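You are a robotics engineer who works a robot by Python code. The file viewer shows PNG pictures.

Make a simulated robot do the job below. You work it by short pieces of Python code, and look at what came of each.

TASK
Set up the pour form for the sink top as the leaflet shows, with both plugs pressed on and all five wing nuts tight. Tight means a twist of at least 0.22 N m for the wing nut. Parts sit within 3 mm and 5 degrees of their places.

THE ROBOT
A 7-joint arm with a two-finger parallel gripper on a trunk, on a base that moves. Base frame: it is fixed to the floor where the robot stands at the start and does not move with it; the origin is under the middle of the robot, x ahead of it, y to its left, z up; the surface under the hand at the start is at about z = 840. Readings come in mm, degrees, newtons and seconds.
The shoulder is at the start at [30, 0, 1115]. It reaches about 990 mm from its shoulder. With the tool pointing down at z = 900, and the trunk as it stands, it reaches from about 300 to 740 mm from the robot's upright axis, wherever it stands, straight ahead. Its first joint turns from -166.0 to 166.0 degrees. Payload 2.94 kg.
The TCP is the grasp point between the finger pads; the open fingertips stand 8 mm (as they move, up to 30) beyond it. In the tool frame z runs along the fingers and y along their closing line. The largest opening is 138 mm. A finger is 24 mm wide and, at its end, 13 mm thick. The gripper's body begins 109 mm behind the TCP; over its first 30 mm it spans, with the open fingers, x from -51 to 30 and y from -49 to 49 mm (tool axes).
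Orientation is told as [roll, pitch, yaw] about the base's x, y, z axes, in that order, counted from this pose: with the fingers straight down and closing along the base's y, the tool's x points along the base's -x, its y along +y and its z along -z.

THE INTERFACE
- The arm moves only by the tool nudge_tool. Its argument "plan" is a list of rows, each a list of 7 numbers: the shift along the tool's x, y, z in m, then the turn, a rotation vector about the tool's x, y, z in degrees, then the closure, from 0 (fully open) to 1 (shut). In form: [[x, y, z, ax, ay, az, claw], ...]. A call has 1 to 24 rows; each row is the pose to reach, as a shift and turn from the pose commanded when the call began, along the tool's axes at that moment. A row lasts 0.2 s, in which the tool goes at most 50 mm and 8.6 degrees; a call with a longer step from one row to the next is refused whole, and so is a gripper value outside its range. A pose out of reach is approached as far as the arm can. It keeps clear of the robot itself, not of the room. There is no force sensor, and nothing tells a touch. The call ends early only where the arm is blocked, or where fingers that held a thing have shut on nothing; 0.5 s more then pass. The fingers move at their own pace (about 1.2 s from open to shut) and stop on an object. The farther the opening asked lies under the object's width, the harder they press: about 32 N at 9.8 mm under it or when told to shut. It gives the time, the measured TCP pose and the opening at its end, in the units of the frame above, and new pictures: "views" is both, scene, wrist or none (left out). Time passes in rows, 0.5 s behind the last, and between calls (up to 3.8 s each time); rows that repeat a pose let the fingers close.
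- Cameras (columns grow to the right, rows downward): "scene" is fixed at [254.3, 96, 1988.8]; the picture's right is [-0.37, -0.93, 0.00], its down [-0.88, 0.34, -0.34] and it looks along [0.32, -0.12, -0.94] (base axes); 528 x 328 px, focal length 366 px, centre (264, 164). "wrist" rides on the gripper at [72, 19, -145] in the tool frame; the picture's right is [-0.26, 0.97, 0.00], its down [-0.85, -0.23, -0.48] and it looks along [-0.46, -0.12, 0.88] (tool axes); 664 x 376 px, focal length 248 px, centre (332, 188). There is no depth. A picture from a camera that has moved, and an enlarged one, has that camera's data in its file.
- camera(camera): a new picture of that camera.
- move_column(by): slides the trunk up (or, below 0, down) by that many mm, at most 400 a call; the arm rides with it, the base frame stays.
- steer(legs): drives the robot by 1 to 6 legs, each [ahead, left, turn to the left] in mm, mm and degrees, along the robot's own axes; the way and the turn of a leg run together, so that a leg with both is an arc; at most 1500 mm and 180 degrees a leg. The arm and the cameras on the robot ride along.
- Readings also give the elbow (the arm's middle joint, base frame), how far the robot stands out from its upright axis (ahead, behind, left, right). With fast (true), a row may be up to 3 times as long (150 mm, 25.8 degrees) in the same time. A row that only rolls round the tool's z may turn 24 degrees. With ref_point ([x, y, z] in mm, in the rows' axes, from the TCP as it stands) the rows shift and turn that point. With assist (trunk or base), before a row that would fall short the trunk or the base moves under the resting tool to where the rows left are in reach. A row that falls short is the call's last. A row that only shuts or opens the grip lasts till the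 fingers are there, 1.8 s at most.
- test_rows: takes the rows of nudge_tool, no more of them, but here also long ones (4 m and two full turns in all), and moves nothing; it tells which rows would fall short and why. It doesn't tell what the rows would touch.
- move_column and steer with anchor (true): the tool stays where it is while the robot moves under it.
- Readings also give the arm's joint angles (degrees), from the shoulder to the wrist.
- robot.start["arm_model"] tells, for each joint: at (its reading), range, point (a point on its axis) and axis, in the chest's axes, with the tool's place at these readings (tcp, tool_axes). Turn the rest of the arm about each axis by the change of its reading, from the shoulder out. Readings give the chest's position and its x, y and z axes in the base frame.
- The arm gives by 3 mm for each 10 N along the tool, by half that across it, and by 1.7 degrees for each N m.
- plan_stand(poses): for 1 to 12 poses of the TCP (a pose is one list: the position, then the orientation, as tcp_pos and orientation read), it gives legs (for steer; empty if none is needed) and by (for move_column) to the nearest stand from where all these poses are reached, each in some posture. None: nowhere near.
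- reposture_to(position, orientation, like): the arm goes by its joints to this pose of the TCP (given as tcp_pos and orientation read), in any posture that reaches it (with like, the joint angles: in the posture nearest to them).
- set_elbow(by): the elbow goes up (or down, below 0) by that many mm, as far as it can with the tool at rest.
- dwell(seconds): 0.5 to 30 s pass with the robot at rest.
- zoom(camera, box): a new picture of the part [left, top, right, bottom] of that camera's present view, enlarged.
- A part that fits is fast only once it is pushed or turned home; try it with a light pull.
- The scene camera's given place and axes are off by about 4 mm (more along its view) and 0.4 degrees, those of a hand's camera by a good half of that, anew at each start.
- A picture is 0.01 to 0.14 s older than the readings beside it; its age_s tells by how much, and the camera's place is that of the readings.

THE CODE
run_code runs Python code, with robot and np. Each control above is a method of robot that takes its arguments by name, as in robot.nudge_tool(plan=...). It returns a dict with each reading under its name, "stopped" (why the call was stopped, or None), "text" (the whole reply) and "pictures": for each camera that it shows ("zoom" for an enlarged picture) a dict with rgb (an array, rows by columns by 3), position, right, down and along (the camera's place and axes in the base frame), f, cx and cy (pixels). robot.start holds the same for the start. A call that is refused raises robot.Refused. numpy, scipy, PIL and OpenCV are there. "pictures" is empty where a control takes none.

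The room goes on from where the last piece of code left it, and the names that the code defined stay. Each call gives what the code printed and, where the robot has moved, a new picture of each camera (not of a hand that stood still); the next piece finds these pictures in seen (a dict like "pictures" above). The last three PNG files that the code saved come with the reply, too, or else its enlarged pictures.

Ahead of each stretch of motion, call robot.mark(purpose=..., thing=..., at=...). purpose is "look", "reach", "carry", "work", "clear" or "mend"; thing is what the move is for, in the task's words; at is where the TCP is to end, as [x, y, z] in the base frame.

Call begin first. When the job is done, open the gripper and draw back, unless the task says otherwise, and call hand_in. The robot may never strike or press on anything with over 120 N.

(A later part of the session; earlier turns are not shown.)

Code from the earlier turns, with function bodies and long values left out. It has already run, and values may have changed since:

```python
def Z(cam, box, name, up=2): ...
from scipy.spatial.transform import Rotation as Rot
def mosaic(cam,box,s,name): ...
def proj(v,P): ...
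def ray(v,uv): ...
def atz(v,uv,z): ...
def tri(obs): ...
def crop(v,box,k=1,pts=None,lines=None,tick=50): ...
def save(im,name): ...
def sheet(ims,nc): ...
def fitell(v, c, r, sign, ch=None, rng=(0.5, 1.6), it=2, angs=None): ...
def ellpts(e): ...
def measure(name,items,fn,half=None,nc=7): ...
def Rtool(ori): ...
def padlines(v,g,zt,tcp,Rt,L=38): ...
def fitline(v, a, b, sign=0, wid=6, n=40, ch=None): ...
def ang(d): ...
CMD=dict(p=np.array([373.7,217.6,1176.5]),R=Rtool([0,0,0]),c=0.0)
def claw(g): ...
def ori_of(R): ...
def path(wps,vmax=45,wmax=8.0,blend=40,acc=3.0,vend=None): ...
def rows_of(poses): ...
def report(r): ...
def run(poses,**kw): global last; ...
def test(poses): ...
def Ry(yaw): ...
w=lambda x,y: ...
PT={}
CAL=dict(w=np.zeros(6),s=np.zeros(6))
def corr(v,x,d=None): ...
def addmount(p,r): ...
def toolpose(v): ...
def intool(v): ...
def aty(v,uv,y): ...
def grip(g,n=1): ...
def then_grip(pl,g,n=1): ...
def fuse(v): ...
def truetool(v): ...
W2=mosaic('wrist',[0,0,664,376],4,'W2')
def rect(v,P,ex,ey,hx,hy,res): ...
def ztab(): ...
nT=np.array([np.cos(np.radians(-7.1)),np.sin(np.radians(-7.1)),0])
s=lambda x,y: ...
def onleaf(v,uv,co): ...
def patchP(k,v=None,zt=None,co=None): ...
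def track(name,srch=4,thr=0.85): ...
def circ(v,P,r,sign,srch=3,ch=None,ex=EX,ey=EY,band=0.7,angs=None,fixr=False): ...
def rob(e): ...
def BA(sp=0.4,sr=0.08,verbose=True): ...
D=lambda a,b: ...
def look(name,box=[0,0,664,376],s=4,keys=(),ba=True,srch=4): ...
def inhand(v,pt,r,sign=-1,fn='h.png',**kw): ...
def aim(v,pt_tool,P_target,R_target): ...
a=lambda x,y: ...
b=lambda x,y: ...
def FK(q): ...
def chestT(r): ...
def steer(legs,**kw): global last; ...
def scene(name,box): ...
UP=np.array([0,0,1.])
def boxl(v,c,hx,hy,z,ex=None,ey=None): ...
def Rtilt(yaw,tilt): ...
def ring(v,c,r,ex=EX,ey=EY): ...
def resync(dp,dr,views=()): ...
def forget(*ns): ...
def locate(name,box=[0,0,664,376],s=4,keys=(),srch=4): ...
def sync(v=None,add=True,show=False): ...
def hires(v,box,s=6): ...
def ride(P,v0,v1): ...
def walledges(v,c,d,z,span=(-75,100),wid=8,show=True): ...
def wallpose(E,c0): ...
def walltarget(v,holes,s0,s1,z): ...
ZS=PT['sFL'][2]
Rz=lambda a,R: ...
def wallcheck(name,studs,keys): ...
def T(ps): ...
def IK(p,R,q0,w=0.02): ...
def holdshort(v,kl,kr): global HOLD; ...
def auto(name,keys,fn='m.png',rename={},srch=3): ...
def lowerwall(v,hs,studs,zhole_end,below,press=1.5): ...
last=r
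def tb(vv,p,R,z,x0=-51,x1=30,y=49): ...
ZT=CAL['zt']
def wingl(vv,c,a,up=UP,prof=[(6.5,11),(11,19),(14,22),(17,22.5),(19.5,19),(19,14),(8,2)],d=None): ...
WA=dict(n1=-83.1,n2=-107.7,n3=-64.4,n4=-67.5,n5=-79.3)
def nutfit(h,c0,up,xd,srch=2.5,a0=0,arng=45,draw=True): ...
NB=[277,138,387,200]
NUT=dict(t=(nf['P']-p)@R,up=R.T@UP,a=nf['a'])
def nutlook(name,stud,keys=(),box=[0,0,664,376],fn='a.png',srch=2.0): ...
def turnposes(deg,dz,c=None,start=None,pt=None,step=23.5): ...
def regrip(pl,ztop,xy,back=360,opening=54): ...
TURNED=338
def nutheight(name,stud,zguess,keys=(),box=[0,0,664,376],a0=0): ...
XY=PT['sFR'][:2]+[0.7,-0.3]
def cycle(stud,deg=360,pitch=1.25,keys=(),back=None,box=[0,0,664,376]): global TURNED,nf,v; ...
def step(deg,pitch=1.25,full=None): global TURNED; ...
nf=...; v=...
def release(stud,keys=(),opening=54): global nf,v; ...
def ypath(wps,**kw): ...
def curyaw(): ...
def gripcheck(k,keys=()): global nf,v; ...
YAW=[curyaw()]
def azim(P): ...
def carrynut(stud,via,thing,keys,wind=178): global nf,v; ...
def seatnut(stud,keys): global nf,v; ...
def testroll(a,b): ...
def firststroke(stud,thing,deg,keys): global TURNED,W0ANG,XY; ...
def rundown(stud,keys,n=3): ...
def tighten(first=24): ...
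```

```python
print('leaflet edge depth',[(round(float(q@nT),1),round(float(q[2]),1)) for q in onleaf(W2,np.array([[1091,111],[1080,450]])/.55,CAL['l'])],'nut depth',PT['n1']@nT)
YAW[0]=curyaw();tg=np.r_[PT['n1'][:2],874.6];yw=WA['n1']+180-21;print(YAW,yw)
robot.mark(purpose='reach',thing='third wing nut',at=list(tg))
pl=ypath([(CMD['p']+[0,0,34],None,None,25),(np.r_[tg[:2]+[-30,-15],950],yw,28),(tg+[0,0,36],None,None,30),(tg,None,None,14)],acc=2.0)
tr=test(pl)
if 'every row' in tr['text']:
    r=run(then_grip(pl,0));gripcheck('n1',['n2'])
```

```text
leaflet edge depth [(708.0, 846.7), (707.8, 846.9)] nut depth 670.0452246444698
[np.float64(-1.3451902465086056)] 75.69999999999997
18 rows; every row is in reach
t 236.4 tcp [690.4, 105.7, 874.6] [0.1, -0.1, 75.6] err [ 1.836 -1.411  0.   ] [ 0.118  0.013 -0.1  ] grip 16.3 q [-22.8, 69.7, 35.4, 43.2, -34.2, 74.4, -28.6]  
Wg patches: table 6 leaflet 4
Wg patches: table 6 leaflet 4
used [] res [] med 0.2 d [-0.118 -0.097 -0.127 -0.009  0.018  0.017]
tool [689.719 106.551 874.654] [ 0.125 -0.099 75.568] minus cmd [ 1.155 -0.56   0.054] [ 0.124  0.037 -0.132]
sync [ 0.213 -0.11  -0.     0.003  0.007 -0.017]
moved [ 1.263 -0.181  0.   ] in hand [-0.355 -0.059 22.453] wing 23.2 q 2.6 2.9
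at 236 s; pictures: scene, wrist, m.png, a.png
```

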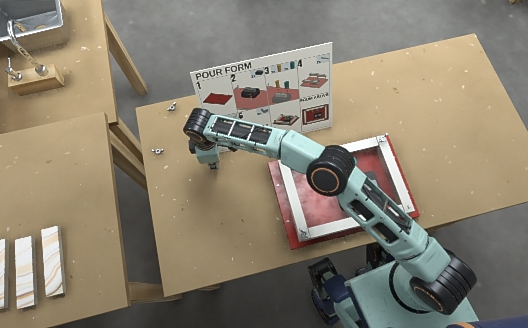

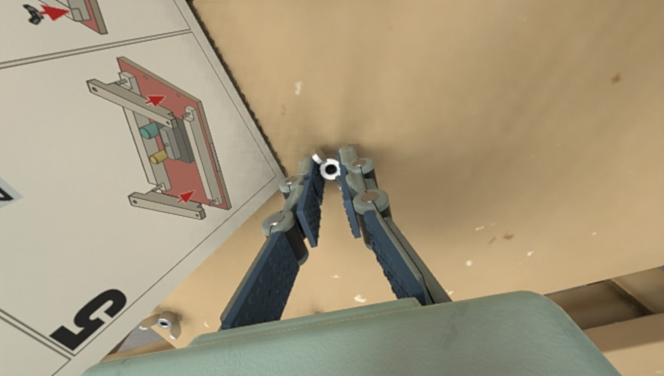

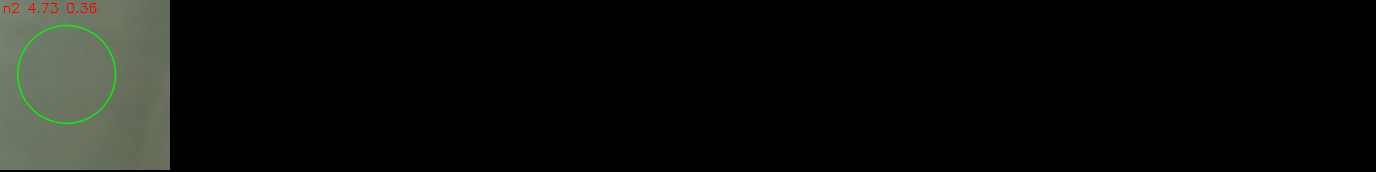

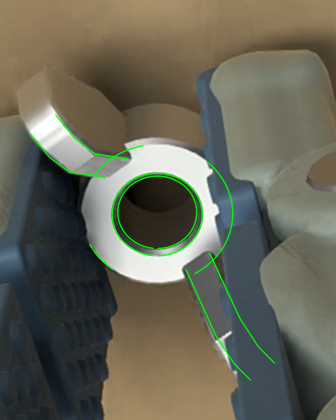

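```python
def carrynut(stud,via,thing,keys,wind=170,lift=(0,0,50)):
    global v,nf
    YAW[0]=curyaw();yw=azim(PT[stud])+wind;Rt=CMD['R']@Rot.from_euler('z',-(yw-YAW[0]),degrees=True).as_matrix()
    tg=PT[stud]+[0,0,5+11]-Rt@NUT['t'];print(YAW,yw,tg,ori_of(Rt))
    pts=[CMD['p']+lift]+[np.array(q,float) for q in via]+[tg+[0,0,22]];L=np.cumsum([0]+[np.linalg.norm(b-a) for a,b in zip(pts,pts[1:])])
    wps=[(pts[0],None,None,30)]+[(q,YAW[0]+(yw-YAW[0])*l/L[-1],None) for q,l in zip(pts[1:],L[1:])]+[(tg,None,None,12)]
    pl=ypath(wps,acc=2.0,wmax=8.4);tr=test(pl)
    assert 'every row' in tr['text']
    robot.mark(purpose='carry',thing=thing,at=list(tg-[0,0,8]))
    r=run(pl)
    print([l for l in r['text'].split('\n') if 'allow' in l])
    v,nf=nutlook('Wh',stud,keys);sync(v)
carrynut('sFL',[[650,30,968]],'third wing nut',['sC','sNR'],lift=(-6,-3,50))
```

```text
[np.float64(75.68300981989671)] 192.01455672352364 [592.767 -98.733 947.659] [  -0.02    -0.064 -167.985]
20 rows; every row is in reach
t 240.9 tcp [594.3, -101.3, 950.0] [0.1, 0.0, -168.1] err [ 1.533 -2.567  2.341] [-0.104 -0.087 -0.114] grip 16.3 q [22.6, 48.1, 65.6, 99.3, -48.0, 65.7, -134.1]  
["joints allow a turn about the tool's z of: [360.0, -50.0]"]
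Wh patches: table 8 leaflet 0
Wh patches: table 8 leaflet 0
used [] res [] med 0.09 d [-0.556  0.816 -0.32   0.072  0.036 -0.03 ]
tool [592.641 -99.938 948.553] [  -0.044   -0.059 -168.096] minus cmd [-0.126 -1.204  0.895] [ 0.025  0.001 -0.111]
nut in hand [-0.5   -0.088 22.453] wing 20.4 q 2.1 2.2 | bottom - stud top [-0.27 -1.16  5.89]
sync [ 0.003 -0.135  0.099  0.006 -0.    -0.01 ]
at 241 s; pictures: scene, wrist, m.png, a.png
```

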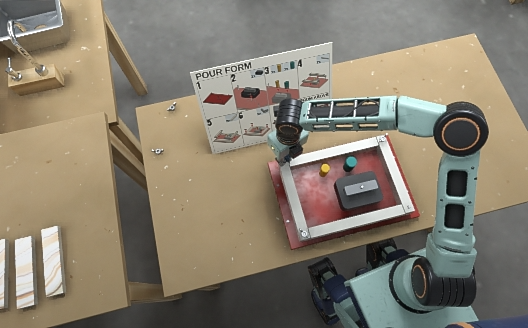

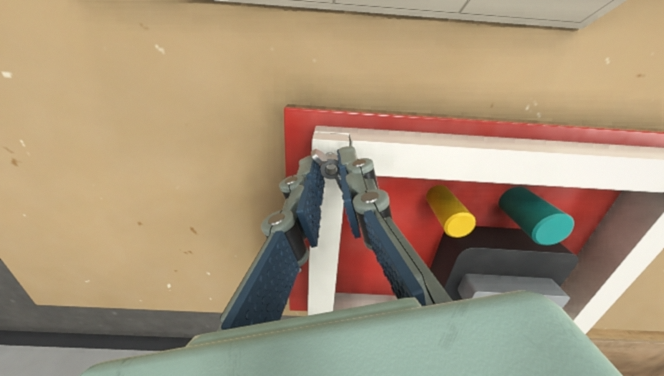

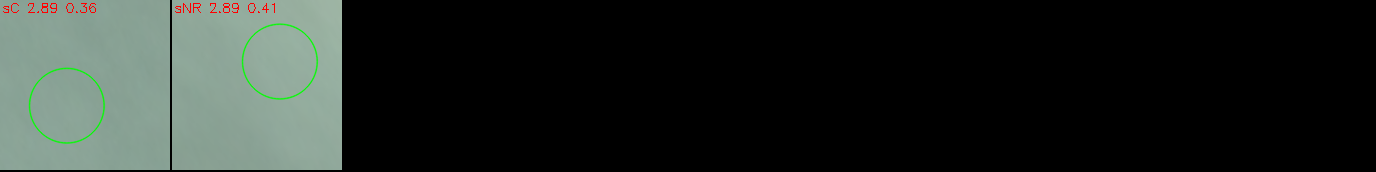

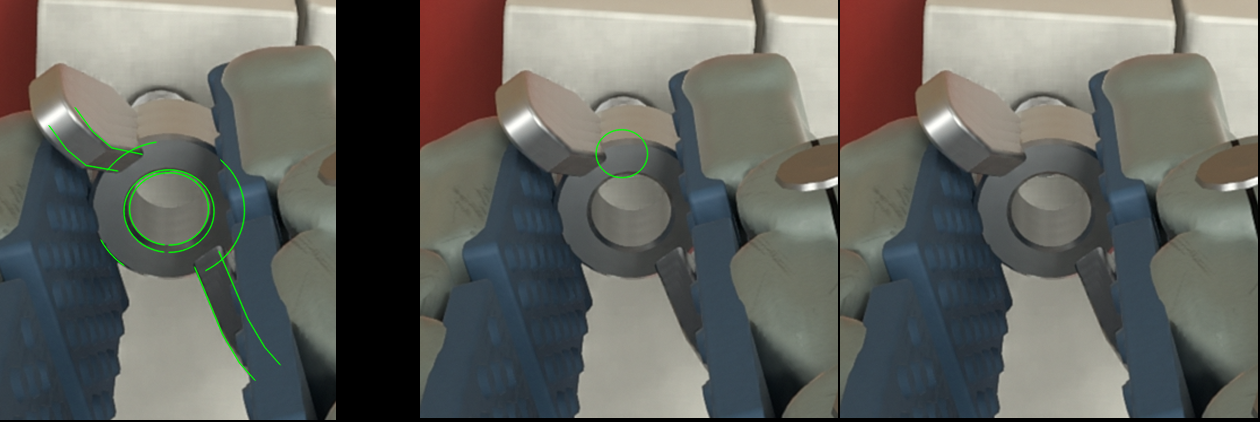

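```python
def onstud(stud):
    p,R=truetool(v);o=nf['P']-11*R@NUT['up']-PT[stud];return np.linalg.norm(o[:2])<0.7 and -3.4<o[2]<-2.0
seatnut('sFL',[])
if onstud('sFL') and testroll(345,-15): firststroke('sFL','third wing nut',345,[])
```

```text
t 242.3 tcp [593.7, -98.7, 940.2] [0.0, 0.0, -168.1] err [ 0.698 -0.819  2.337] [-0.013 -0.066 -0.104] grip 16.3 q [22.1, 48.8, 64.8, 99.6, -48.7, 64.8, -133.6]  
Ws patches: table 6 leaflet 0
Ws patches: table 6 leaflet 0
used [] res [] med 0.23 d [-0.584  0.007  0.22   0.016  0.027 -0.026]
tool [592.801 -98.634 939.896] [  -0.063   -0.074 -168.121] minus cmd [-0.201 -0.753  2.033] [ 0.034  0.019 -0.125]
nut in hand [-0.233 -0.013 22.453] wing 20.4 q 1.9 2.0 | bottom - stud top [ 0.15  0.13 -2.76]
345 -15 every row is in reach
start wing 32.27877601521595
t 245.9 tcp [593.5, -98.5, 939.9] [-0.1, -0.1, -153.2] err [ 0.515 -0.677  3.235] [ 0.031  0.068 -0.204] grip 15.4 q [-31.0, 30.7, -11.7, 99.5, 7.8, 50.7, 169.0]  
t 251.2 tcp [593.5, -99.6, 941.2] [0.0, 0.1, -152.8] err [ 1.039 -1.154  2.655] [ 0.033 -0.155  0.196] grip 15.4 q [22.7, 49.4, 65.9, 99.9, -49.8, 65.3, -148.3]  
Wn patches: table 7 leaflet 3
Wn patches: table 7 leaflet 3
used [] res [] med 0.18 d [-0.313  0.316  0.036  0.015  0.024  0.016]
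tool [592.334 -99.055 940.186] [  -0.048    0.035 -152.752] minus cmd [-0.127 -0.609  1.641] [ 0.047 -0.075  0.244]
nut top above stud top: by pose 6.70, by stud 7.02 (rms 0.02) side 0.04 in hand [ 0.243  0.016 23.958] wing 23.4 world wing 50.6 q 1.6 2.0
turned 345
at 251 s; pictures: scene, wrist, a.png
```

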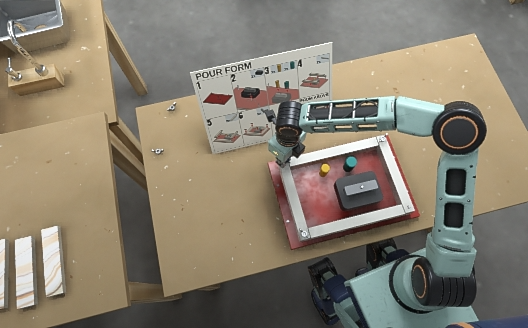

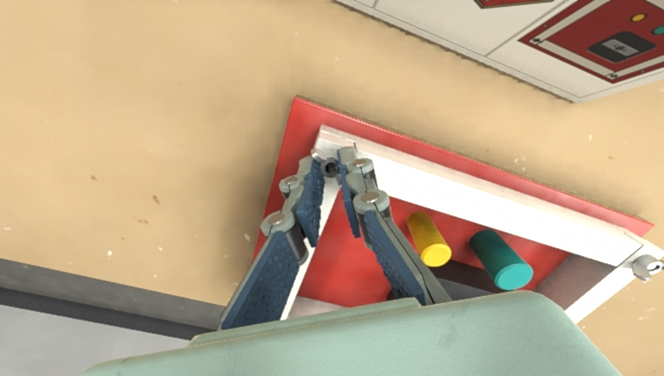

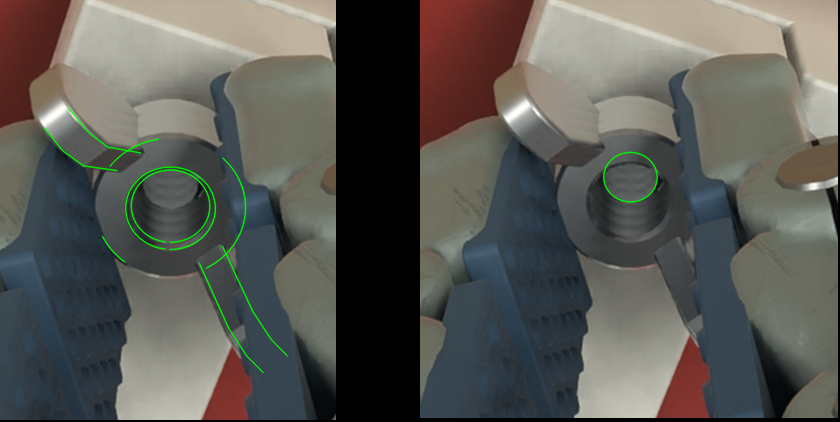

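```python
ZB=-0.4
def cycle(stud,deg=360,pitch=1.25,keys=(),back=None,box=[0,0,664,376]):
    global v,nf,TURNED
    p,R=truetool(v);NUT['t']=(nf['P']-p)@R
    r=run(turnposes(deg,pitch*deg/360));TURNED+=deg
    lag=Rot.from_matrix(Rtool(r['orientation'])@CMD['R'].T).as_rotvec(degrees=True)[2]
    if lag>0.8 or r['grip_width']>17.3: raise RuntimeError('resistance')
    ztop=nf['P'][2]-pitch*deg/360
    run(regrip([],ztop+ZB,XY,back=360 if back is None else back))
    v,nf=nutheight('Wn',stud,ztop,keys,box=box,a0=10);print('turned',TURNED)
rundown('sFL',[])
assert nf['P'][2]-ZS>3.2
cycle('sFL',back=180,keys=['sC'])
if tighten(first=34):
    robot.mark(purpose='clear',thing='third wing nut',at=list(CMD['p']+[0,0,35]));release('sFL',['sC'])
```

```text
t 255.0 tcp [593.3, -99.1, 939.3] [-0.4, -0.2, -153.4] err [ 0.839 -0.654  2.005] [ 0.254  0.293 -0.405] grip 15.8 q [-32.2, 30.9, -13.7, 99.4, 9.3, 51.1, 167.8]  
t 260.3 tcp [593.6, -98.7, 938.4] [0.0, -0.1, -152.9] err [ 1.139 -0.254  1.922] [-0.058  0.023  0.096] grip 15.4 q [21.9, 48.9, 64.5, 99.7, -48.9, 64.5, -148.8]  
Wn patches: table 6 leaflet 2
Wn patches: table 6 leaflet 3
used [] res [] med 0.23 d [ 0.067 -0.251 -0.12   0.053 -0.035  0.06 ]
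tool [592.81  -98.558 937.786] [  -0.008   -0.053 -152.814] minus cmd [ 0.349 -0.112  1.308] [-0.029 -0.016  0.182]
nut top above stud top: by pose 5.73, by stud 5.73 (rms 0.03) side 0.04 in hand [-0.458  0.014 22.848] wing 23.8 world wing 51.0 q 1.6 2.0
turned 705
t 264.1 tcp [593.0, -100.3, 935.2] [-0.1, 0.3, -153.2] err [ 0.539 -1.854 -0.028] [ 0.212 -0.289 -0.204] grip 15.4 q [-33.6, 30.8, -15.3, 100.1, 10.4, 50.1, 166.9]  
t 269.7 tcp [591.9, -99.6, 936.1] [-0.1, 0.0, -152.8] err [-0.561 -1.154  0.911] [ 0.077 -0.021  0.196] grip 15.4 q [21.9, 48.7, 64.1, 100.0, -48.7, 64.0, -148.9]  
Wn patches: table 7 leaflet 2
Wn patches: table 7 leaflet 2
used [] res [] med 0.15 d [ 0.184  0.602  0.196 -0.031 -0.01  -0.039]
tool [592.048 -99.055 935.736] [  -0.076   -0.049 -152.837] minus cmd [-0.413 -0.61   0.547] [0.033 0.011 0.158]
nut top above stud top: by pose 4.79, by stud 4.90 (rms 0.02) side 0.01 in hand [ 0.495 -0.061 21.634] wing 23.2 world wing 50.4 q 1.6 2.2
turned 1065
t 273.5 tcp [593.1, -99.4, 934.7] [-0.2, 0.0, -153.3] err [ 0.639 -0.954  0.761] [ 0.166  0.024 -0.304] grip 15.9 q [-34.6, 31.4, -16.7, 99.9, 11.6, 50.5, 165.9]  
t 278.8 tcp [593.5, -99.1, 935.1] [-0.1, 0.1, -152.8] err [ 1.039 -0.654  0.748] [ 0.122 -0.11   0.196] grip 15.6 q [21.9, 48.7, 64.0, 100.1, -48.7, 63.7, -148.9]  
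Wn patches: table 6 leaflet 2
Wn patches: table 6 leaflet 2
used [] res [] med 0.14 d [-0.173 -0.298 -0.03   0.004 -0.021 -0.038]
tool [592.47  -98.85  934.824] [  -0.154    0.093 -152.827] minus cmd [ 0.009 -0.404  0.472] [ 0.167 -0.079  0.169]
nut top above stud top: by pose 3.52, by stud 3.50 (rms 0.06) side 0.05 in hand [-0.085 -0.045 22.12 ] wing 23.6 world wing 50.8 q 1.7 2.3
turned 1425
seat expected at [1763, 1751, 1870, 1828]
t 282.6 tcp [594.1, -99.5, 933.9] [-0.2, -0.2, -152.9] err [ 1.639 -1.054  0.798] [0.075 0.203 0.095] grip 16.0 q [-34.6, 31.6, -16.7, 99.7, 11.4, 50.5, 165.9]  
t 286.3 tcp [594.1, -99.4, 933.7] [-0.1, 0.2, 27.0] err [ 1.639 -0.954  0.746] [-0.192  0.066 -0.004] grip 16.0 q [-2.7, 33.0, 25.6, 99.9, -17.5, 51.2, 8.7]  
Wn patches: table 12 leaflet 12
Wn patches: table 12 leaflet 13
used [] res [] med 0.2 d [-0.012  0.43  -0.029  0.115 -0.023  0.008]
tool [593.424 -98.184 933.415] [ 0.017  0.047 26.989] minus cmd [0.963 0.262 0.461] [-0.018 -0.017 -0.015]
nut top above stud top: by pose 1.98, by stud 2.01 (rms 0.02) side -0.03 in hand [ 1.187 -0.06  22.201] wing 25.0 world wing 52.0 q 1.6 2.3
turned 1785
turned 1819 lag 0.37 grip 16.0 wing 26.0 in hand [ 1.1  -0.05 22.2 ] dz 0.7 q7 37.4
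turned 1827 lag 0.70 grip 16.0 wing 27.0 in hand [ 0.96 -0.06 22.2 ] dz 0.6 q7 44.5
Wa patches: table 15 leaflet 11
Wa patches: table 16 leaflet 11
used [] res [] med 0.14 d [-0.644  0.456 -0.055  0.039  0.003  0.018]
tool [593.37  -98.908 933.344] [ -0.013  -0.018 -14.278] minus cmd [0.777 0.379 0.536] [-0.029 -0.081  0.718]
t 288.6 tcp [594.5, -100.4, 934.0] [-0.2, -0.1, -14.8] err [ 1.907 -1.113  1.192] [-0.231 -0.112  0.196] grip 53.9 q [-10.1, 31.4, 15.3, 100.0, -10.4, 50.0, 44.9]  
Wb patches: table 16 leaflet 11
Wb patches: table 16 leaflet 11
used [] res [] med 0.1 d [ 0.049 -0.468 -0.076  0.085 -0.019 -0.061]
tool [ 594.104 -100.469  933.334] [ -0.082  -0.105 -14.873] minus cmd [ 1.512 -1.182  0.527] [-0.119 -0.147  0.122]
nut top above stud top: by pose 1.89, by stud 1.81 (rms 0.02) side 0.04 in hand [ 2.098  1.316 22.31 ] wing 25.0 world wing 10.1 q 2.2 2.5
spring-back 0.60 deg (reading 0.5) -> 0.35 N m
at 289 s; pictures: scene, wrist, a.png
```

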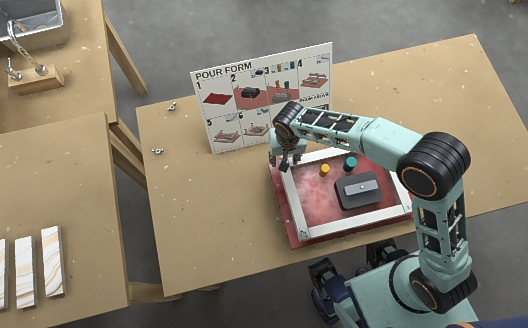

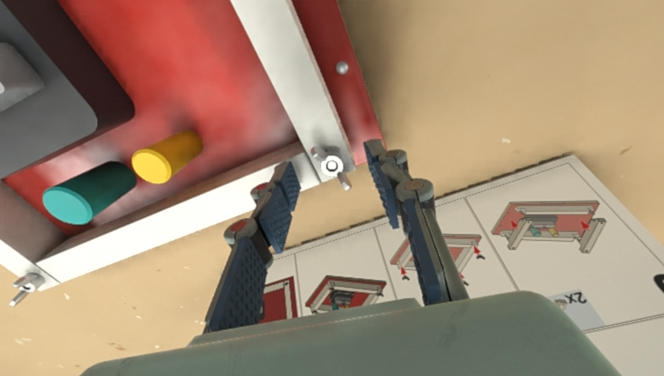

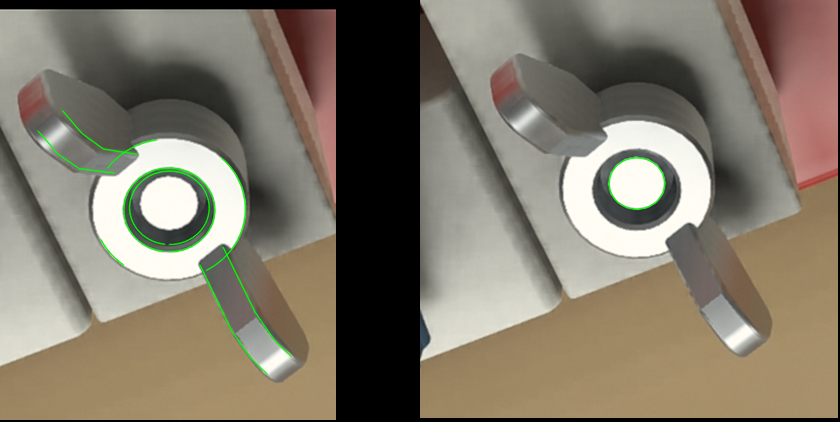

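```python
r=run(path([(CMD['p']+[0,0,42],None,None,25)],acc=1.2))
robot.mark(purpose='reach',thing='fourth wing nut',at=[PT['n2'][0],PT['n2'][1],874.6])
cp=chestT(last)[0];r=steer([[float(189-cp[0]),float(44-cp[1]),0]])
v=locate('Wm',keys=['n2','n3']);SEG=[];sync(v)
```

```text
t 289.6 tcp [593.2, -100.7, 975.9] [-0.1, -0.1, -14.7] err [ 0.607 -1.413  1.092] [-0.135 -0.137  0.296] grip 53.9 q [-9.7, 27.7, 15.9, 98.0, -9.0, 55.5, 43.8]  
t 293.2 tcp [681.8, 227.3, 976.8] [-0.2, 0.0, -14.9] err [-0.966 -1.231  2.443] [-0.206 -0.009  0.268] grip 53.9 q [-9.7, 27.8, 15.9, 97.9, -9.0, 55.6, 43.8]  
[186.9, 40.9, -0.1] [188.6, 43.0, 1114.4] [[1.0, -0.0037, 0.0002], [0.0037, 1.0, 0.0], [-0.0002, 0.0, 1.0]] [548.0, 283.0, 283.0, 283.0]
Wm patches: table 9 leaflet 18
Wm patches: table 9 leaflet 18
used [] res [] med 0.17 d [ 0.515  0.824  0.052  0.116 -0.063 -0.102]
tool [683.477 228.464 975.43 ] [ -0.087  -0.111 -14.995] minus cmd [ 0.712 -0.067  1.073] [-0.125 -0.145  0.173]
sync [ 0.712 -0.067  1.073 -0.007 -0.008  0.009]
at 293 s; pictures: scene, wrist, m.png
```

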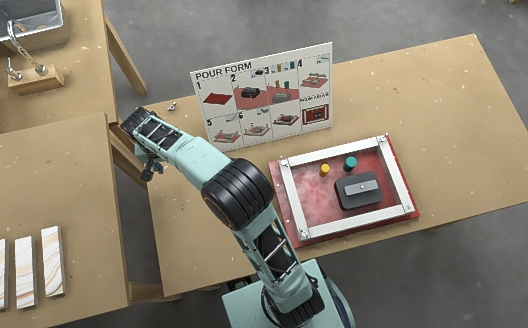

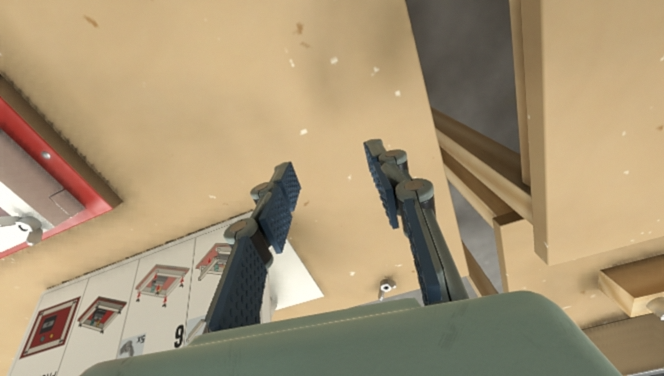

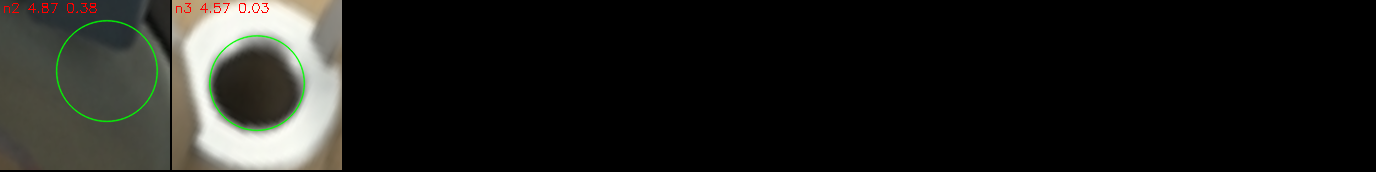

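```python
tg=np.r_[PT['n2'][:2],874.8];yw=WA['n2']+180-21
pl=path([(tg+[0,0,42],Ry(yw),36),(tg,None,None,16)],acc=2.0,wmax=8.4)
tr=test(pl);assert 'every row' in tr['text']
r=run(then_grip(pl,0));gripcheck('n2',['n3'])
if 15<last['grip_width']<17.3 and nf['q']>1.8 and np.linalg.norm(NUT['t'][:2])<2.4:
    carrynut('sC',[[690,200,985]],'fourth wing nut',['sNR'],wind=170)
```

```text
13 rows; every row is in reach
t 296.7 tcp [801.7, 266.8, 874.1] [0.0, 0.2, 51.2] err [ 0.263 -0.071 -0.7  ] [-0.156  0.125  0.1  ] grip 16.3 q [-7.5, 55.9, 25.3, 68.4, -24.1, 60.8, -16.9]  
Wg patches: table 4 leaflet 0
Wg patches: table 4 leaflet 0
used ['n3'] res [0.26] med 0.28 d [-0.513 -0.118  0.608  0.    -0.     0.049]
tool [801.747 267.928 874.51 ] [-0.075  0.098 51.329] minus cmd [ 0.31   1.056 -0.29 ] [-0.123  0.003  0.229]
sync [ 0.152  0.547 -0.141 -0.008 -0.007  0.025]
moved [-0.187  0.311  0.   ] in hand [ 0.854 -0.049 22.383] wing 21.8 q 2.7 3.0
[np.float64(51.12503626119392)] 112.5128142584845 [ 427.254 -283.66   971.62 ] [ -0.003   0.01  112.513]
21 rows; every row is in reach
t 301.4 tcp [427.4, -283.6, 973.5] [-0.1, -0.2, 112.7] err [0.146 0.06  1.88 ] [ 0.232 -0.009  0.187] grip 16.3 q [76.1, 13.2, 21.0, 120.8, -6.3, 47.1, -164.3]  
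["joints allow a turn about the tool's z of: [350.0, -10.0]"]
Wh patches: table 5 leaflet 13
Wh patches: table 5 leaflet 13
used ['sNR'] res [0.11] med 0.18 d [ 0.227  0.35  -0.75  -0.08   0.007 -0.03 ]
tool [ 427.576 -282.665  971.84 ] [ -0.103  -0.119 112.685] minus cmd [0.322 0.995 0.22 ] [ 0.158 -0.042  0.172]
nut in hand [ 0.826 -0.044 22.383] wing 22.4 q 1.9 2.2 | bottom - stud top [0.31 1.12 5.22]
sync [ 0.204  0.277  0.104 -0.008 -0.004  0.016]
at 301 s; pictures: scene, wrist, m.png, a.png
```

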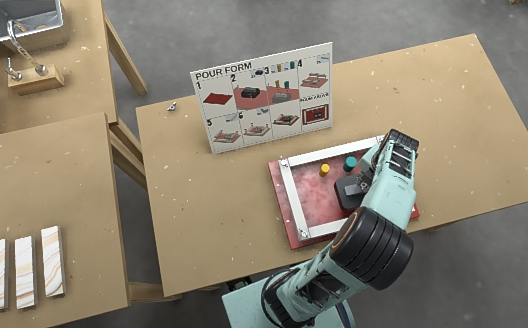

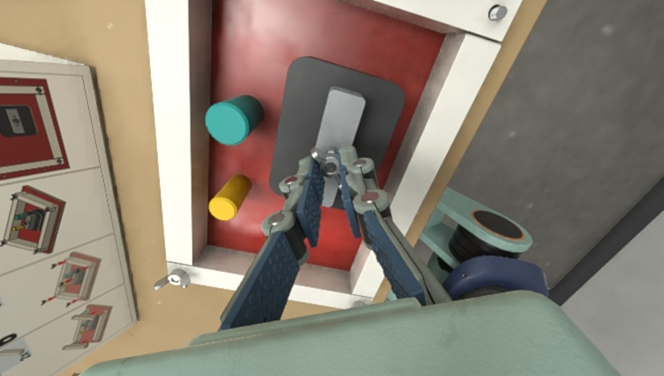

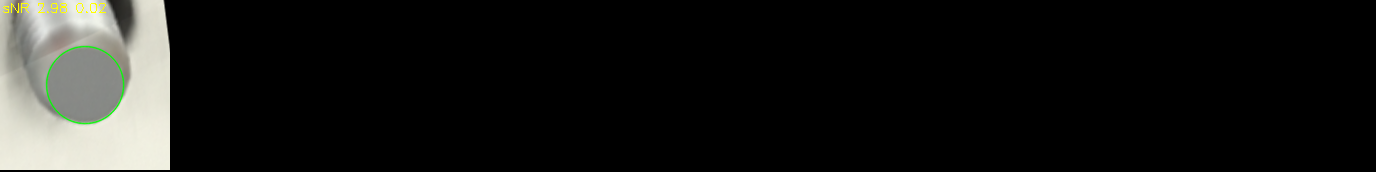

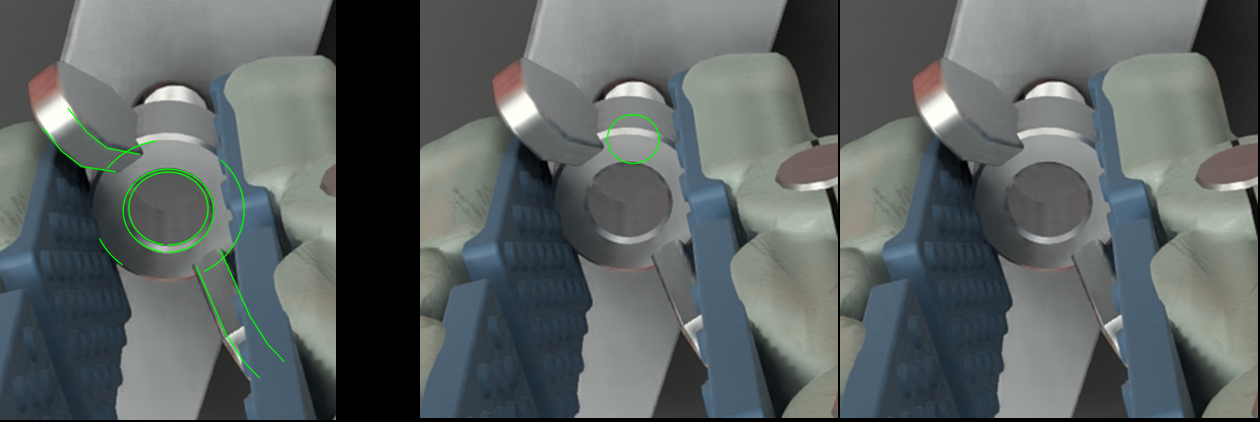

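```python
seatnut('sC',['sNR']);print(onstud('sC'),[l for l in last['text'].split('\n') if 'allow' in l])
for a_ in (325,335,345,352,360): testroll(a_,a_-360)
```

```text
t 302.7 tcp [427.5, -285.4, 964.3] [-0.1, -0.3, 112.7] err [ 0.309 -1.063  1.795] [0.331 0.034 0.171] grip 16.3 q [75.9, 14.4, 20.7, 121.0, -6.8, 46.0, -164.0]  
Ws patches: table 5 leaflet 12
Ws patches: table 5 leaflet 12
used ['sNR'] res [0.18] med 0.19 d [ 0.008  0.881 -0.128 -0.091 -0.032 -0.001]
tool [ 427.284 -283.991  963.838] [ -0.103  -0.253 112.669] minus cmd [0.093 0.346 1.333] [0.289 0.014 0.14 ]
nut in hand [ 0.67  -0.018 22.383] wing 23.2 q 1.8 2.1 | bottom - stud top [-0.09  0.   -2.78]
True ["joints allow a turn about the tool's z of: [360.0, -10.0]"]
325 -35 every row is in reach
335 -25 every row is in reach
345 -15 every row is in reach
352 -8 every row is in reach
360 0 every row is in reach
at 303 s; pictures: scene, wrist, m.png, a.png
```

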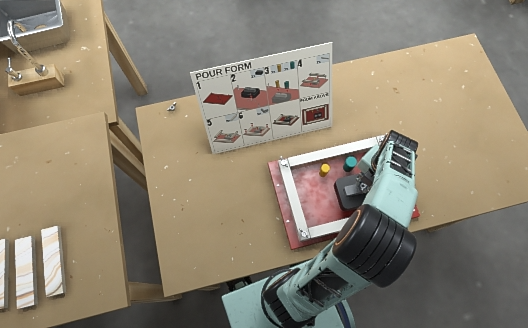

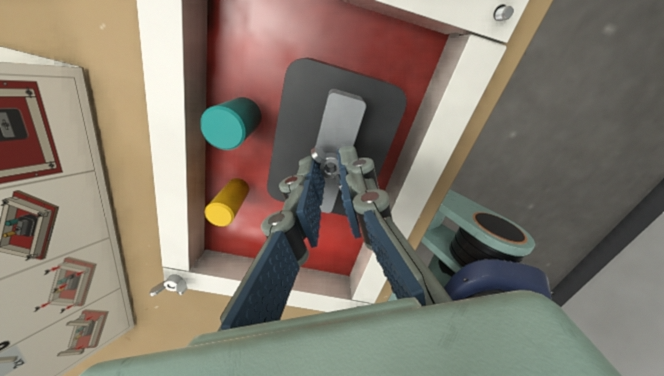

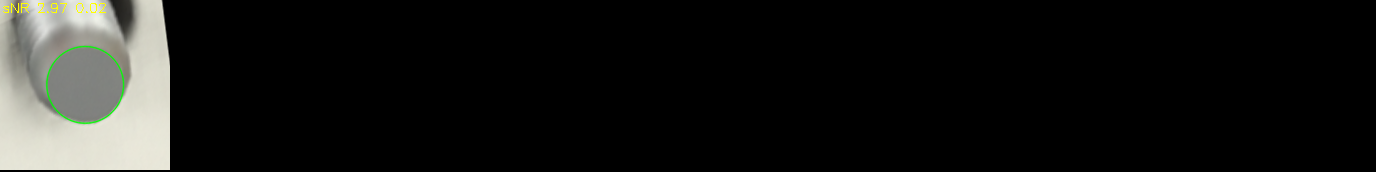

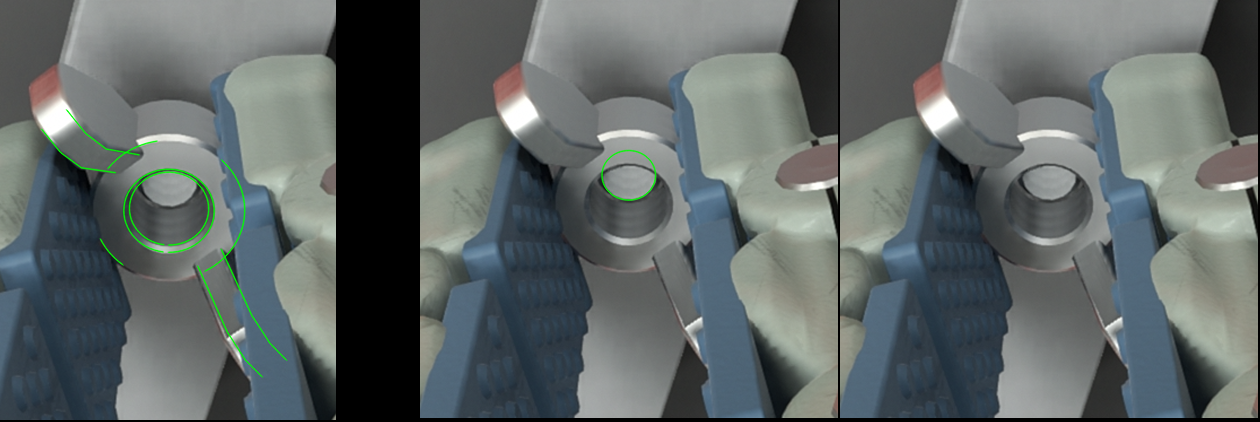

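```python
def tighten(first=24):
    p,R=truetool(v);NUT['t']=(nf['P']-p)@R;d_=first
    for i in range(9):
        lag,g_,a_=step(d_)
        if lag>1.05 or g_>17.3 or a_>28 or (lag>0.75 and a_>25.2): return True
        d_=9 if (a_>24.4 and lag>0.25) or lag>0.6 else 16
    return False
ZB=0.0
firststroke('sC','fourth wing nut',345,['sNR'])
assert 6.6<nf['P'][2]-PT['sC'][2]<7.6
rundown('sC',['sNR'])
```

```text
start wing 135.86948389783652
t 306.4 tcp [428.0, -285.4, 962.7] [-0.2, 0.0, 127.5] err [ 0.958 -0.972  1.393] [ 0.138 -0.148 -0.029] grip 15.5 q [26.3, 16.2, -35.1, 121.3, 13.1, 46.2, 162.9]  
t 311.9 tcp [428.9, -286.8, 961.6] [-0.1, 0.1, 127.5] err [ 1.309 -2.228 -0.555] [-0.002 -0.129 -0.029] grip 15.5 q [89.9, 16.4, 36.8, 121.0, -13.6, 46.3, -172.5]  
Wn patches: table 7 leaflet 0
Wn patches: table 7 leaflet 1
used ['sNR'] res [0.26] med 0.14 d [-0.102  0.53   0.995 -0.024  0.024  0.05 ]
tool [ 428.15  -285.292  962.717] [  0.02    0.103 127.524] minus cmd [ 0.558 -0.721  0.563] [-0.078 -0.035 -0.005]
nut top above stud top: by pose 6.89, by stud 6.98 (rms 0.02) side 0.04 in hand [-1.033  0.008 22.499] wing 24.2 world wing 151.7 q 1.8 2.0
turned 345
t 315.7 tcp [430.1, -286.6, 961.5] [-0.2, 0.2, 127.6] err [ 2.509 -2.028  0.595] [-0.021 -0.269  0.072] grip 15.5 q [38.8, 14.5, -20.6, 121.2, 7.3, 45.3, 168.2]  
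t 321.0 tcp [430.1, -286.6, 961.4] [-0.1, 0.0, 127.6] err [ 2.509 -2.028  0.533] [ 0.077 -0.068  0.071] grip 15.5 q [90.6, 16.9, 37.6, 121.0, -14.2, 46.4, -172.1]  
Wn patches: table 7 leaflet 0
Wn patches: table 7 leaflet 1
used ['sNR'] res [0.22] med 0.22 d [-0.588  0.341  0.445  0.019  0.076  0.036]
tool [ 428.196 -285.16   961.5  ] [  0.035  -0.052 127.649] minus cmd [ 0.605 -0.589  0.633] [0.036 0.071 0.12 ]
nut top above stud top: by pose 5.77, by stud 5.74 (rms 0.02) side 0.01 in hand [-0.902 -0.054 22.519] wing 23.8 world wing 151.4 q 1.8 2.1
turned 705
t 324.8 tcp [428.5, -286.2, 960.1] [-0.2, 0.1, 127.5] err [ 0.909 -1.628  0.483] [ 0.058 -0.208 -0.029] grip 15.5 q [39.0, 14.7, -20.6, 121.1, 7.4, 45.4, 168.1]  
t 330.4 tcp [428.8, -286.4, 960.3] [0.0, 0.0, 127.9] err [ 1.209 -1.828  0.668] [0.016 0.011 0.371] grip 15.5 q [90.1, 16.9, 37.0, 121.0, -13.9, 46.2, -172.6]  
Wn patches: table 7 leaflet 0
Wn patches: table 7 leaflet 0
used ['sNR'] res [0.09] med 0.15 d [ 0.038  0.035  0.521  0.05  -0.043  0.003]
tool [ 428.226 -285.446  960.348] [ -0.114  -0.057 127.84 ] minus cmd [ 0.634 -0.874  0.716] [ 0.131 -0.044  0.311]
nut top above stud top: by pose 4.49, by stud 4.59 (rms 0.02) side 0.04 in hand [-1.127 -0.008 22.527] wing 23.4 world wing 151.2 q 1.8 2.1
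turned 1065
t 334.2 tcp [429.2, -287.1, 959.2] [-0.1, 0.1, 127.3] err [ 1.609 -2.528  0.818] [-0.003 -0.129 -0.229] grip 15.5 q [37.4, 14.9, -22.3, 121.3, 8.2, 45.1, 167.5]  
t 339.5 tcp [428.9, -286.6, 958.8] [-0.1, 0.0, 127.7] err [ 1.309 -2.028  0.328] [ 0.077 -0.068  0.171] grip 15.5 q [91.3, 17.4, 38.4, 121.3, -14.9, 45.8, -171.5]  
Wn patches: table 5 leaflet 0
Wn patches: table 5 leaflet 0
used ['sNR'] res [0.05] med 0.13 d [-0.213  0.094  0.37   0.001  0.008 -0.029]
tool [ 427.916 -284.963  958.751] [ -0.063  -0.029 127.647] minus cmd [ 0.324 -0.392  0.279] [ 0.077 -0.021  0.118]
nut top above stud top: by pose 3.50, by stud 3.50 (rms 0.03) side -0.02 in hand [-0.587 -0.077 22.018] wing 23.0 world wing 150.6 q 1.8 2.3
turned 1425
seat expected at [1750, 1755, 1781, 1827]
at 340 s; pictures: scene, wrist, m.png, a.png
```

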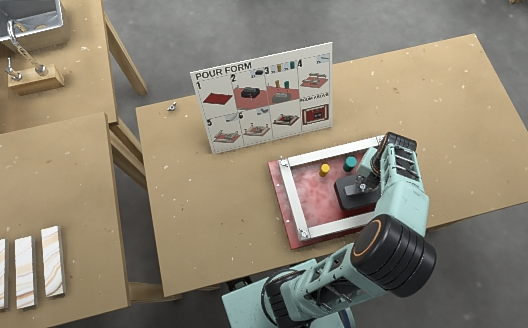

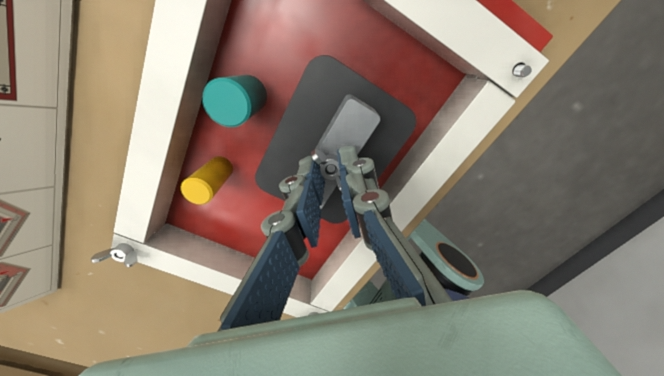

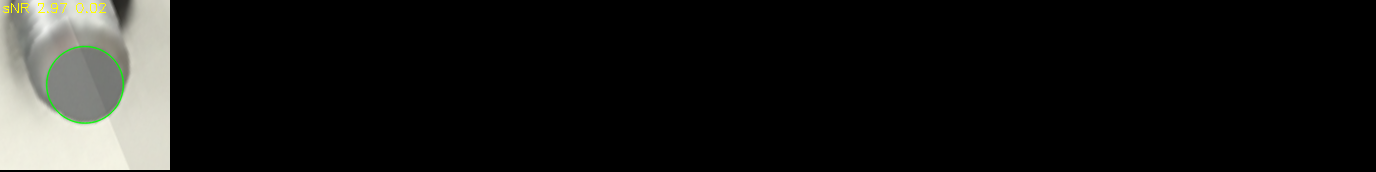

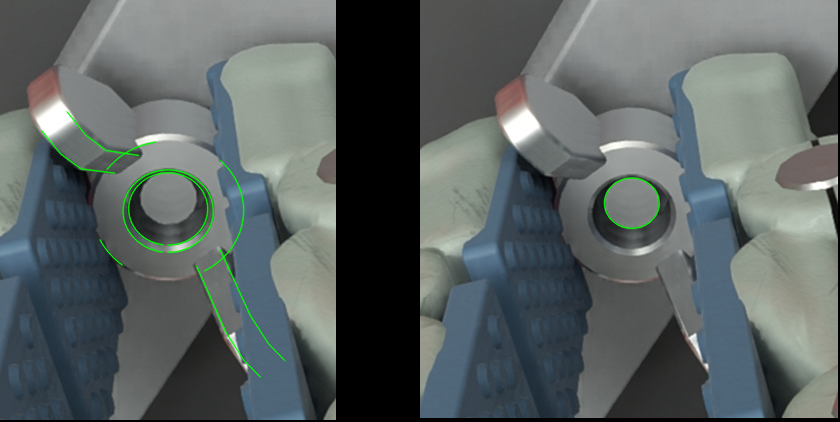

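```python
cycle('sC',back=180,keys=['sNR'])
if tighten(first=34):
    robot.mark(purpose='clear',thing='fourth wing nut',at=list(CMD['p']+[0,0,35]));release('sC',['sNR'])
```

```text
t 343.3 tcp [429.4, -284.7, 957.0] [-0.1, 0.1, 127.6] err [ 1.809 -0.128 -0.222] [-0.002 -0.129  0.071] grip 15.5 q [38.6, 15.0, -21.0, 121.4, 7.8, 44.7, 167.8]  
t 347.1 tcp [429.6, -284.8, 957.3] [0.0, -0.2, -52.3] err [ 2.009 -0.228 -0.083] [-0.142 -0.111  0.171] grip 15.5 q [63.9, 14.1, 7.3, 121.5, -2.4, 44.4, -3.1]  
Wn patches: table 5 leaflet 5
Wn patches: table 5 leaflet 6
used ['sNR'] res [0.25] med 0.19 d [-0.373  0.051  0.886 -0.022  0.012  0.046]
tool [ 428.711 -285.771  957.801] [  0.017  -0.248 -52.2  ] minus cmd [ 1.12  -1.199  0.418] [-0.171 -0.154  0.271]
nut top above stud top: by pose 2.28, by stud 2.18 (rms 0.02) side -0.0 in hand [ 1.769 -0.033 22.379] wing 22.8 world wing 150.6 q 1.7 2.9
turned 1785
turned 1819 lag 0.79 grip 16.0 wing 24.2 in hand [ 1.71 -0.04 22.38] dz -0.0 q7 28.3
turned 1828 lag 1.19 grip 16.0 wing 25.4 in hand [ 1.65 -0.06 22.38] dz -0.2 q7 36.4
Wa patches: table 16 leaflet 0
Wa patches: table 16 leaflet 0
used [] res [] med 0.09 d [ 0.879 -0.101  0.504 -0.021 -0.042  0.059]
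tool [ 427.567 -286.119  957.587] [  0.063   0.013 -94.225] minus cmd [ 1.215 -1.166  0.353] [ 0.024 -0.053  1.246]
t 349.2 tcp [427.1, -287.2, 958.4] [0.0, 0.0, -95.4] err [ 0.748 -2.247  1.167] [0.016 0.011 0.071] grip 53.7 q [57.0, 14.2, -0.6, 121.2, 0.3, 44.7, 37.3]  
Wb patches: table 17 leaflet 0
Wb patches: table 17 leaflet 0
used ['sNR'] res [0.13] med 0.1 d [ 0.204 -0.412  0.139  0.015 -0.042  0.017]
tool [ 427.191 -287.238  957.812] [  0.036   0.002 -95.349] minus cmd [ 0.839 -2.286  0.579] [ 0.014 -0.025  0.123]
nut top above stud top: by pose 2.02, by stud 2.13 (rms 0.02) side 0.0 in hand [ 2.883  0.159 22.446] wing 26.2 world wing 110.9 q 1.8 3.8
spring-back 1.12 deg (reading 1.1) -> 0.66 N m
at 349 s; pictures: scene, wrist, m.png, a.png
```

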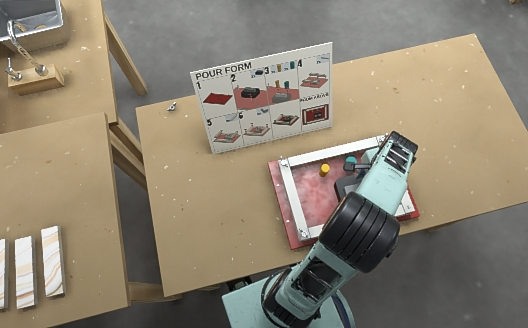

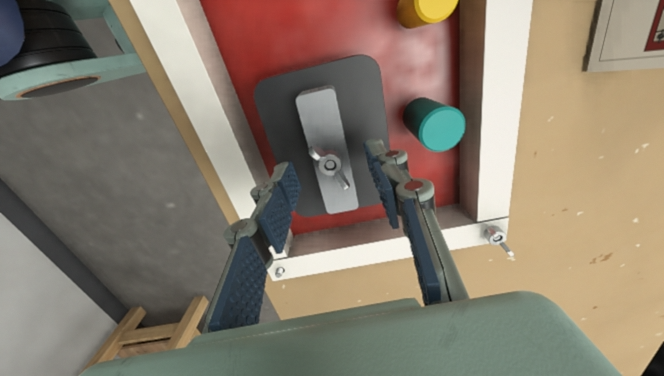

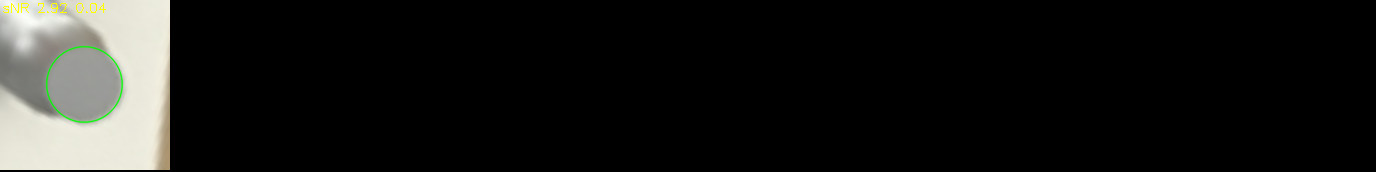

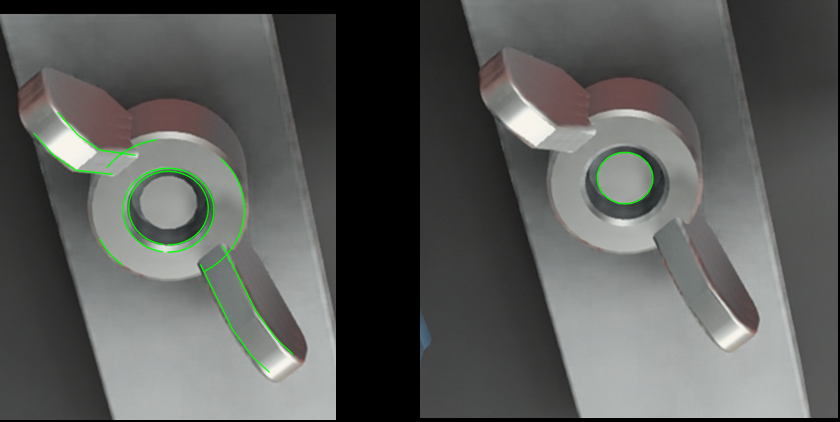

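```python
R3=Rtilt(WA['n3']+17,14);tg=np.r_[PT['n3'][:2],ZT+8.5]-27*R3[:,2];print(tg,ori_of(R3))
robot.mark(purpose='reach',thing='fifth wing nut',at=list(tg))
wps=[(CMD['p']+[0,0,36],None,None,25),([700,222,975],Rtilt(-55,6),36,49),(tg-52*R3[:,2]+[-12,0,0],R3,None,45),(tg-22*R3[:,2],None,None,18)]
tr=test(path(wps+[(tg,None,None,10)],acc=2.0));assert 'every row' in tr['text']
pl=path(wps,acc=2.0);print(len(pl));r=run(pl)
v=locate('Wm',keys=['n3']);sync(v)
h=hires(v,[277,128,387,190]);f=nutfit(h,PT['n3'],UP,R3[:,0],a0=-17,arng=15);print(f['P']-PT['n3'],f['a']);save(f['im'],'a.png')
```

```text
[937.221 180.385 875.878] [  0.  -14.  -45.6]
25 rows; every row is in reach
23
t 354.2 tcp [934.4, 183.2, 898.2] [-0.2, -13.9, -45.3] err [ 0.903 -0.988  0.976] [-0.065  0.208  0.252] grip 35.9 q [-9.2, 69.9, 22.5, 35.3, -35.2, 72.5, 71.1]  
Wm patches: table 4 leaflet 0
Wm patches: table 4 leaflet 0
used ['n3'] res [0.08] med 0.13 d [-0.011 -0.307  0.288 -0.052  0.007 -0.028]
tool [933.943 183.7   897.91 ] [ -0.226 -13.957 -45.359] minus cmd [ 0.446 -0.488  0.686] [-0.123  0.186  0.186]
sync [ 0.106 -0.099  0.191 -0.008 -0.008  0.007]
[-0.011  0.049  0.   ] -17.000000000000053
at 354 s; pictures: scene, wrist, m.png, a.png
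```

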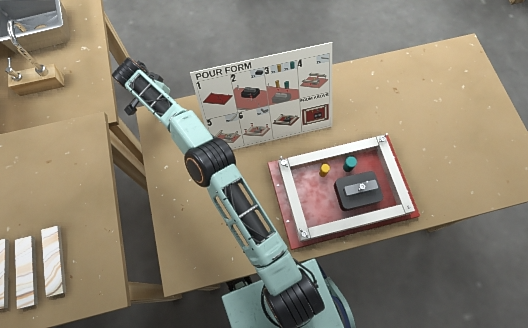

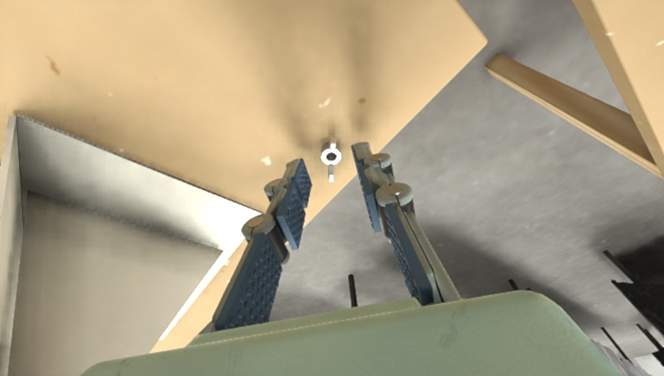

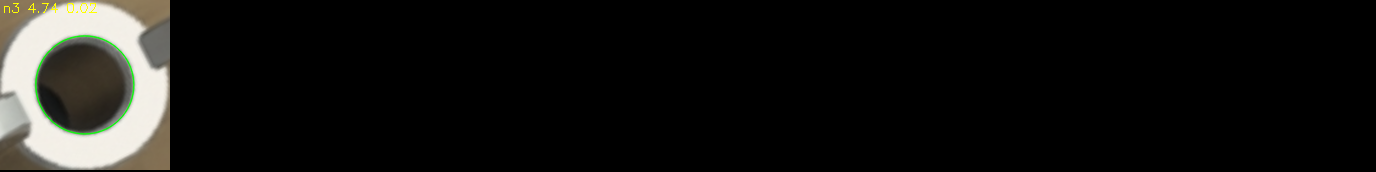

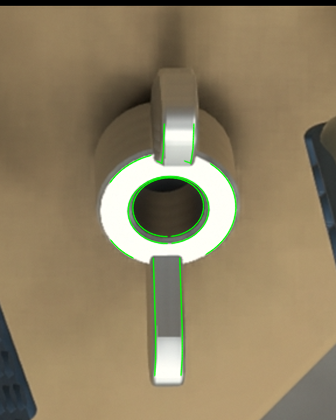

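```python
r=run(then_grip(path([(tg+[-0.2,0.2,-0.6],R3,None,10)],acc=1.0),0))
v=locate('Wg');sync(v);h=hires(v,NB);p,R=truetool(v);HG=h
nf=nutfit(h,PT['n3'],UP,R[:,0],a0=-17,arng=20);print('moved',nf['P']-PT['n3'],'in hand',(nf['P']-p)@R,'wing %.1f q %.1f %.1f'%(nf['a'],nf['q'],nf['qa']))
NUT.update(t=(nf['P']-p)@R,up=R.T@UP,a=nf['a'])
save(sheet([nf['im'],crop(h,[1800,830,2170,1200],2,lines=[ring(h,nf['P']-11*UP,8.5),ring(h,nf['P']-10.4*UP,4.2)],tick=0)],2),'a.png')
```

```text
t 356.1 tcp [938.0, 179.8, 876.7] [-0.1, -13.9, -45.3] err [ 0.979 -0.785  1.422] [0.003 0.139 0.276] grip 16.0 q [-9.2, 72.2, 22.0, 34.3, -35.2, 70.9, 70.9]  
Wg patches: table 2 leaflet 0
Wg patches: table 2 leaflet 0
used [] res [] med 0.27 d [-0.139  0.381 -0.09   0.048  0.017 -0.023]
tool [937.755 180.167 875.161] [ -0.143 -13.879 -45.388] minus cmd [ 0.734 -0.418 -0.117] [-0.011  0.183  0.178]
sync [ 0.144 -0.079 -0.03  -0.007 -0.     0.003]
moved [-0.122  0.31   0.   ] in hand [-0.015 -0.061 23.682] wing -21.2 q 2.8 3.3
at 356 s; pictures: scene, wrist, a.png
```

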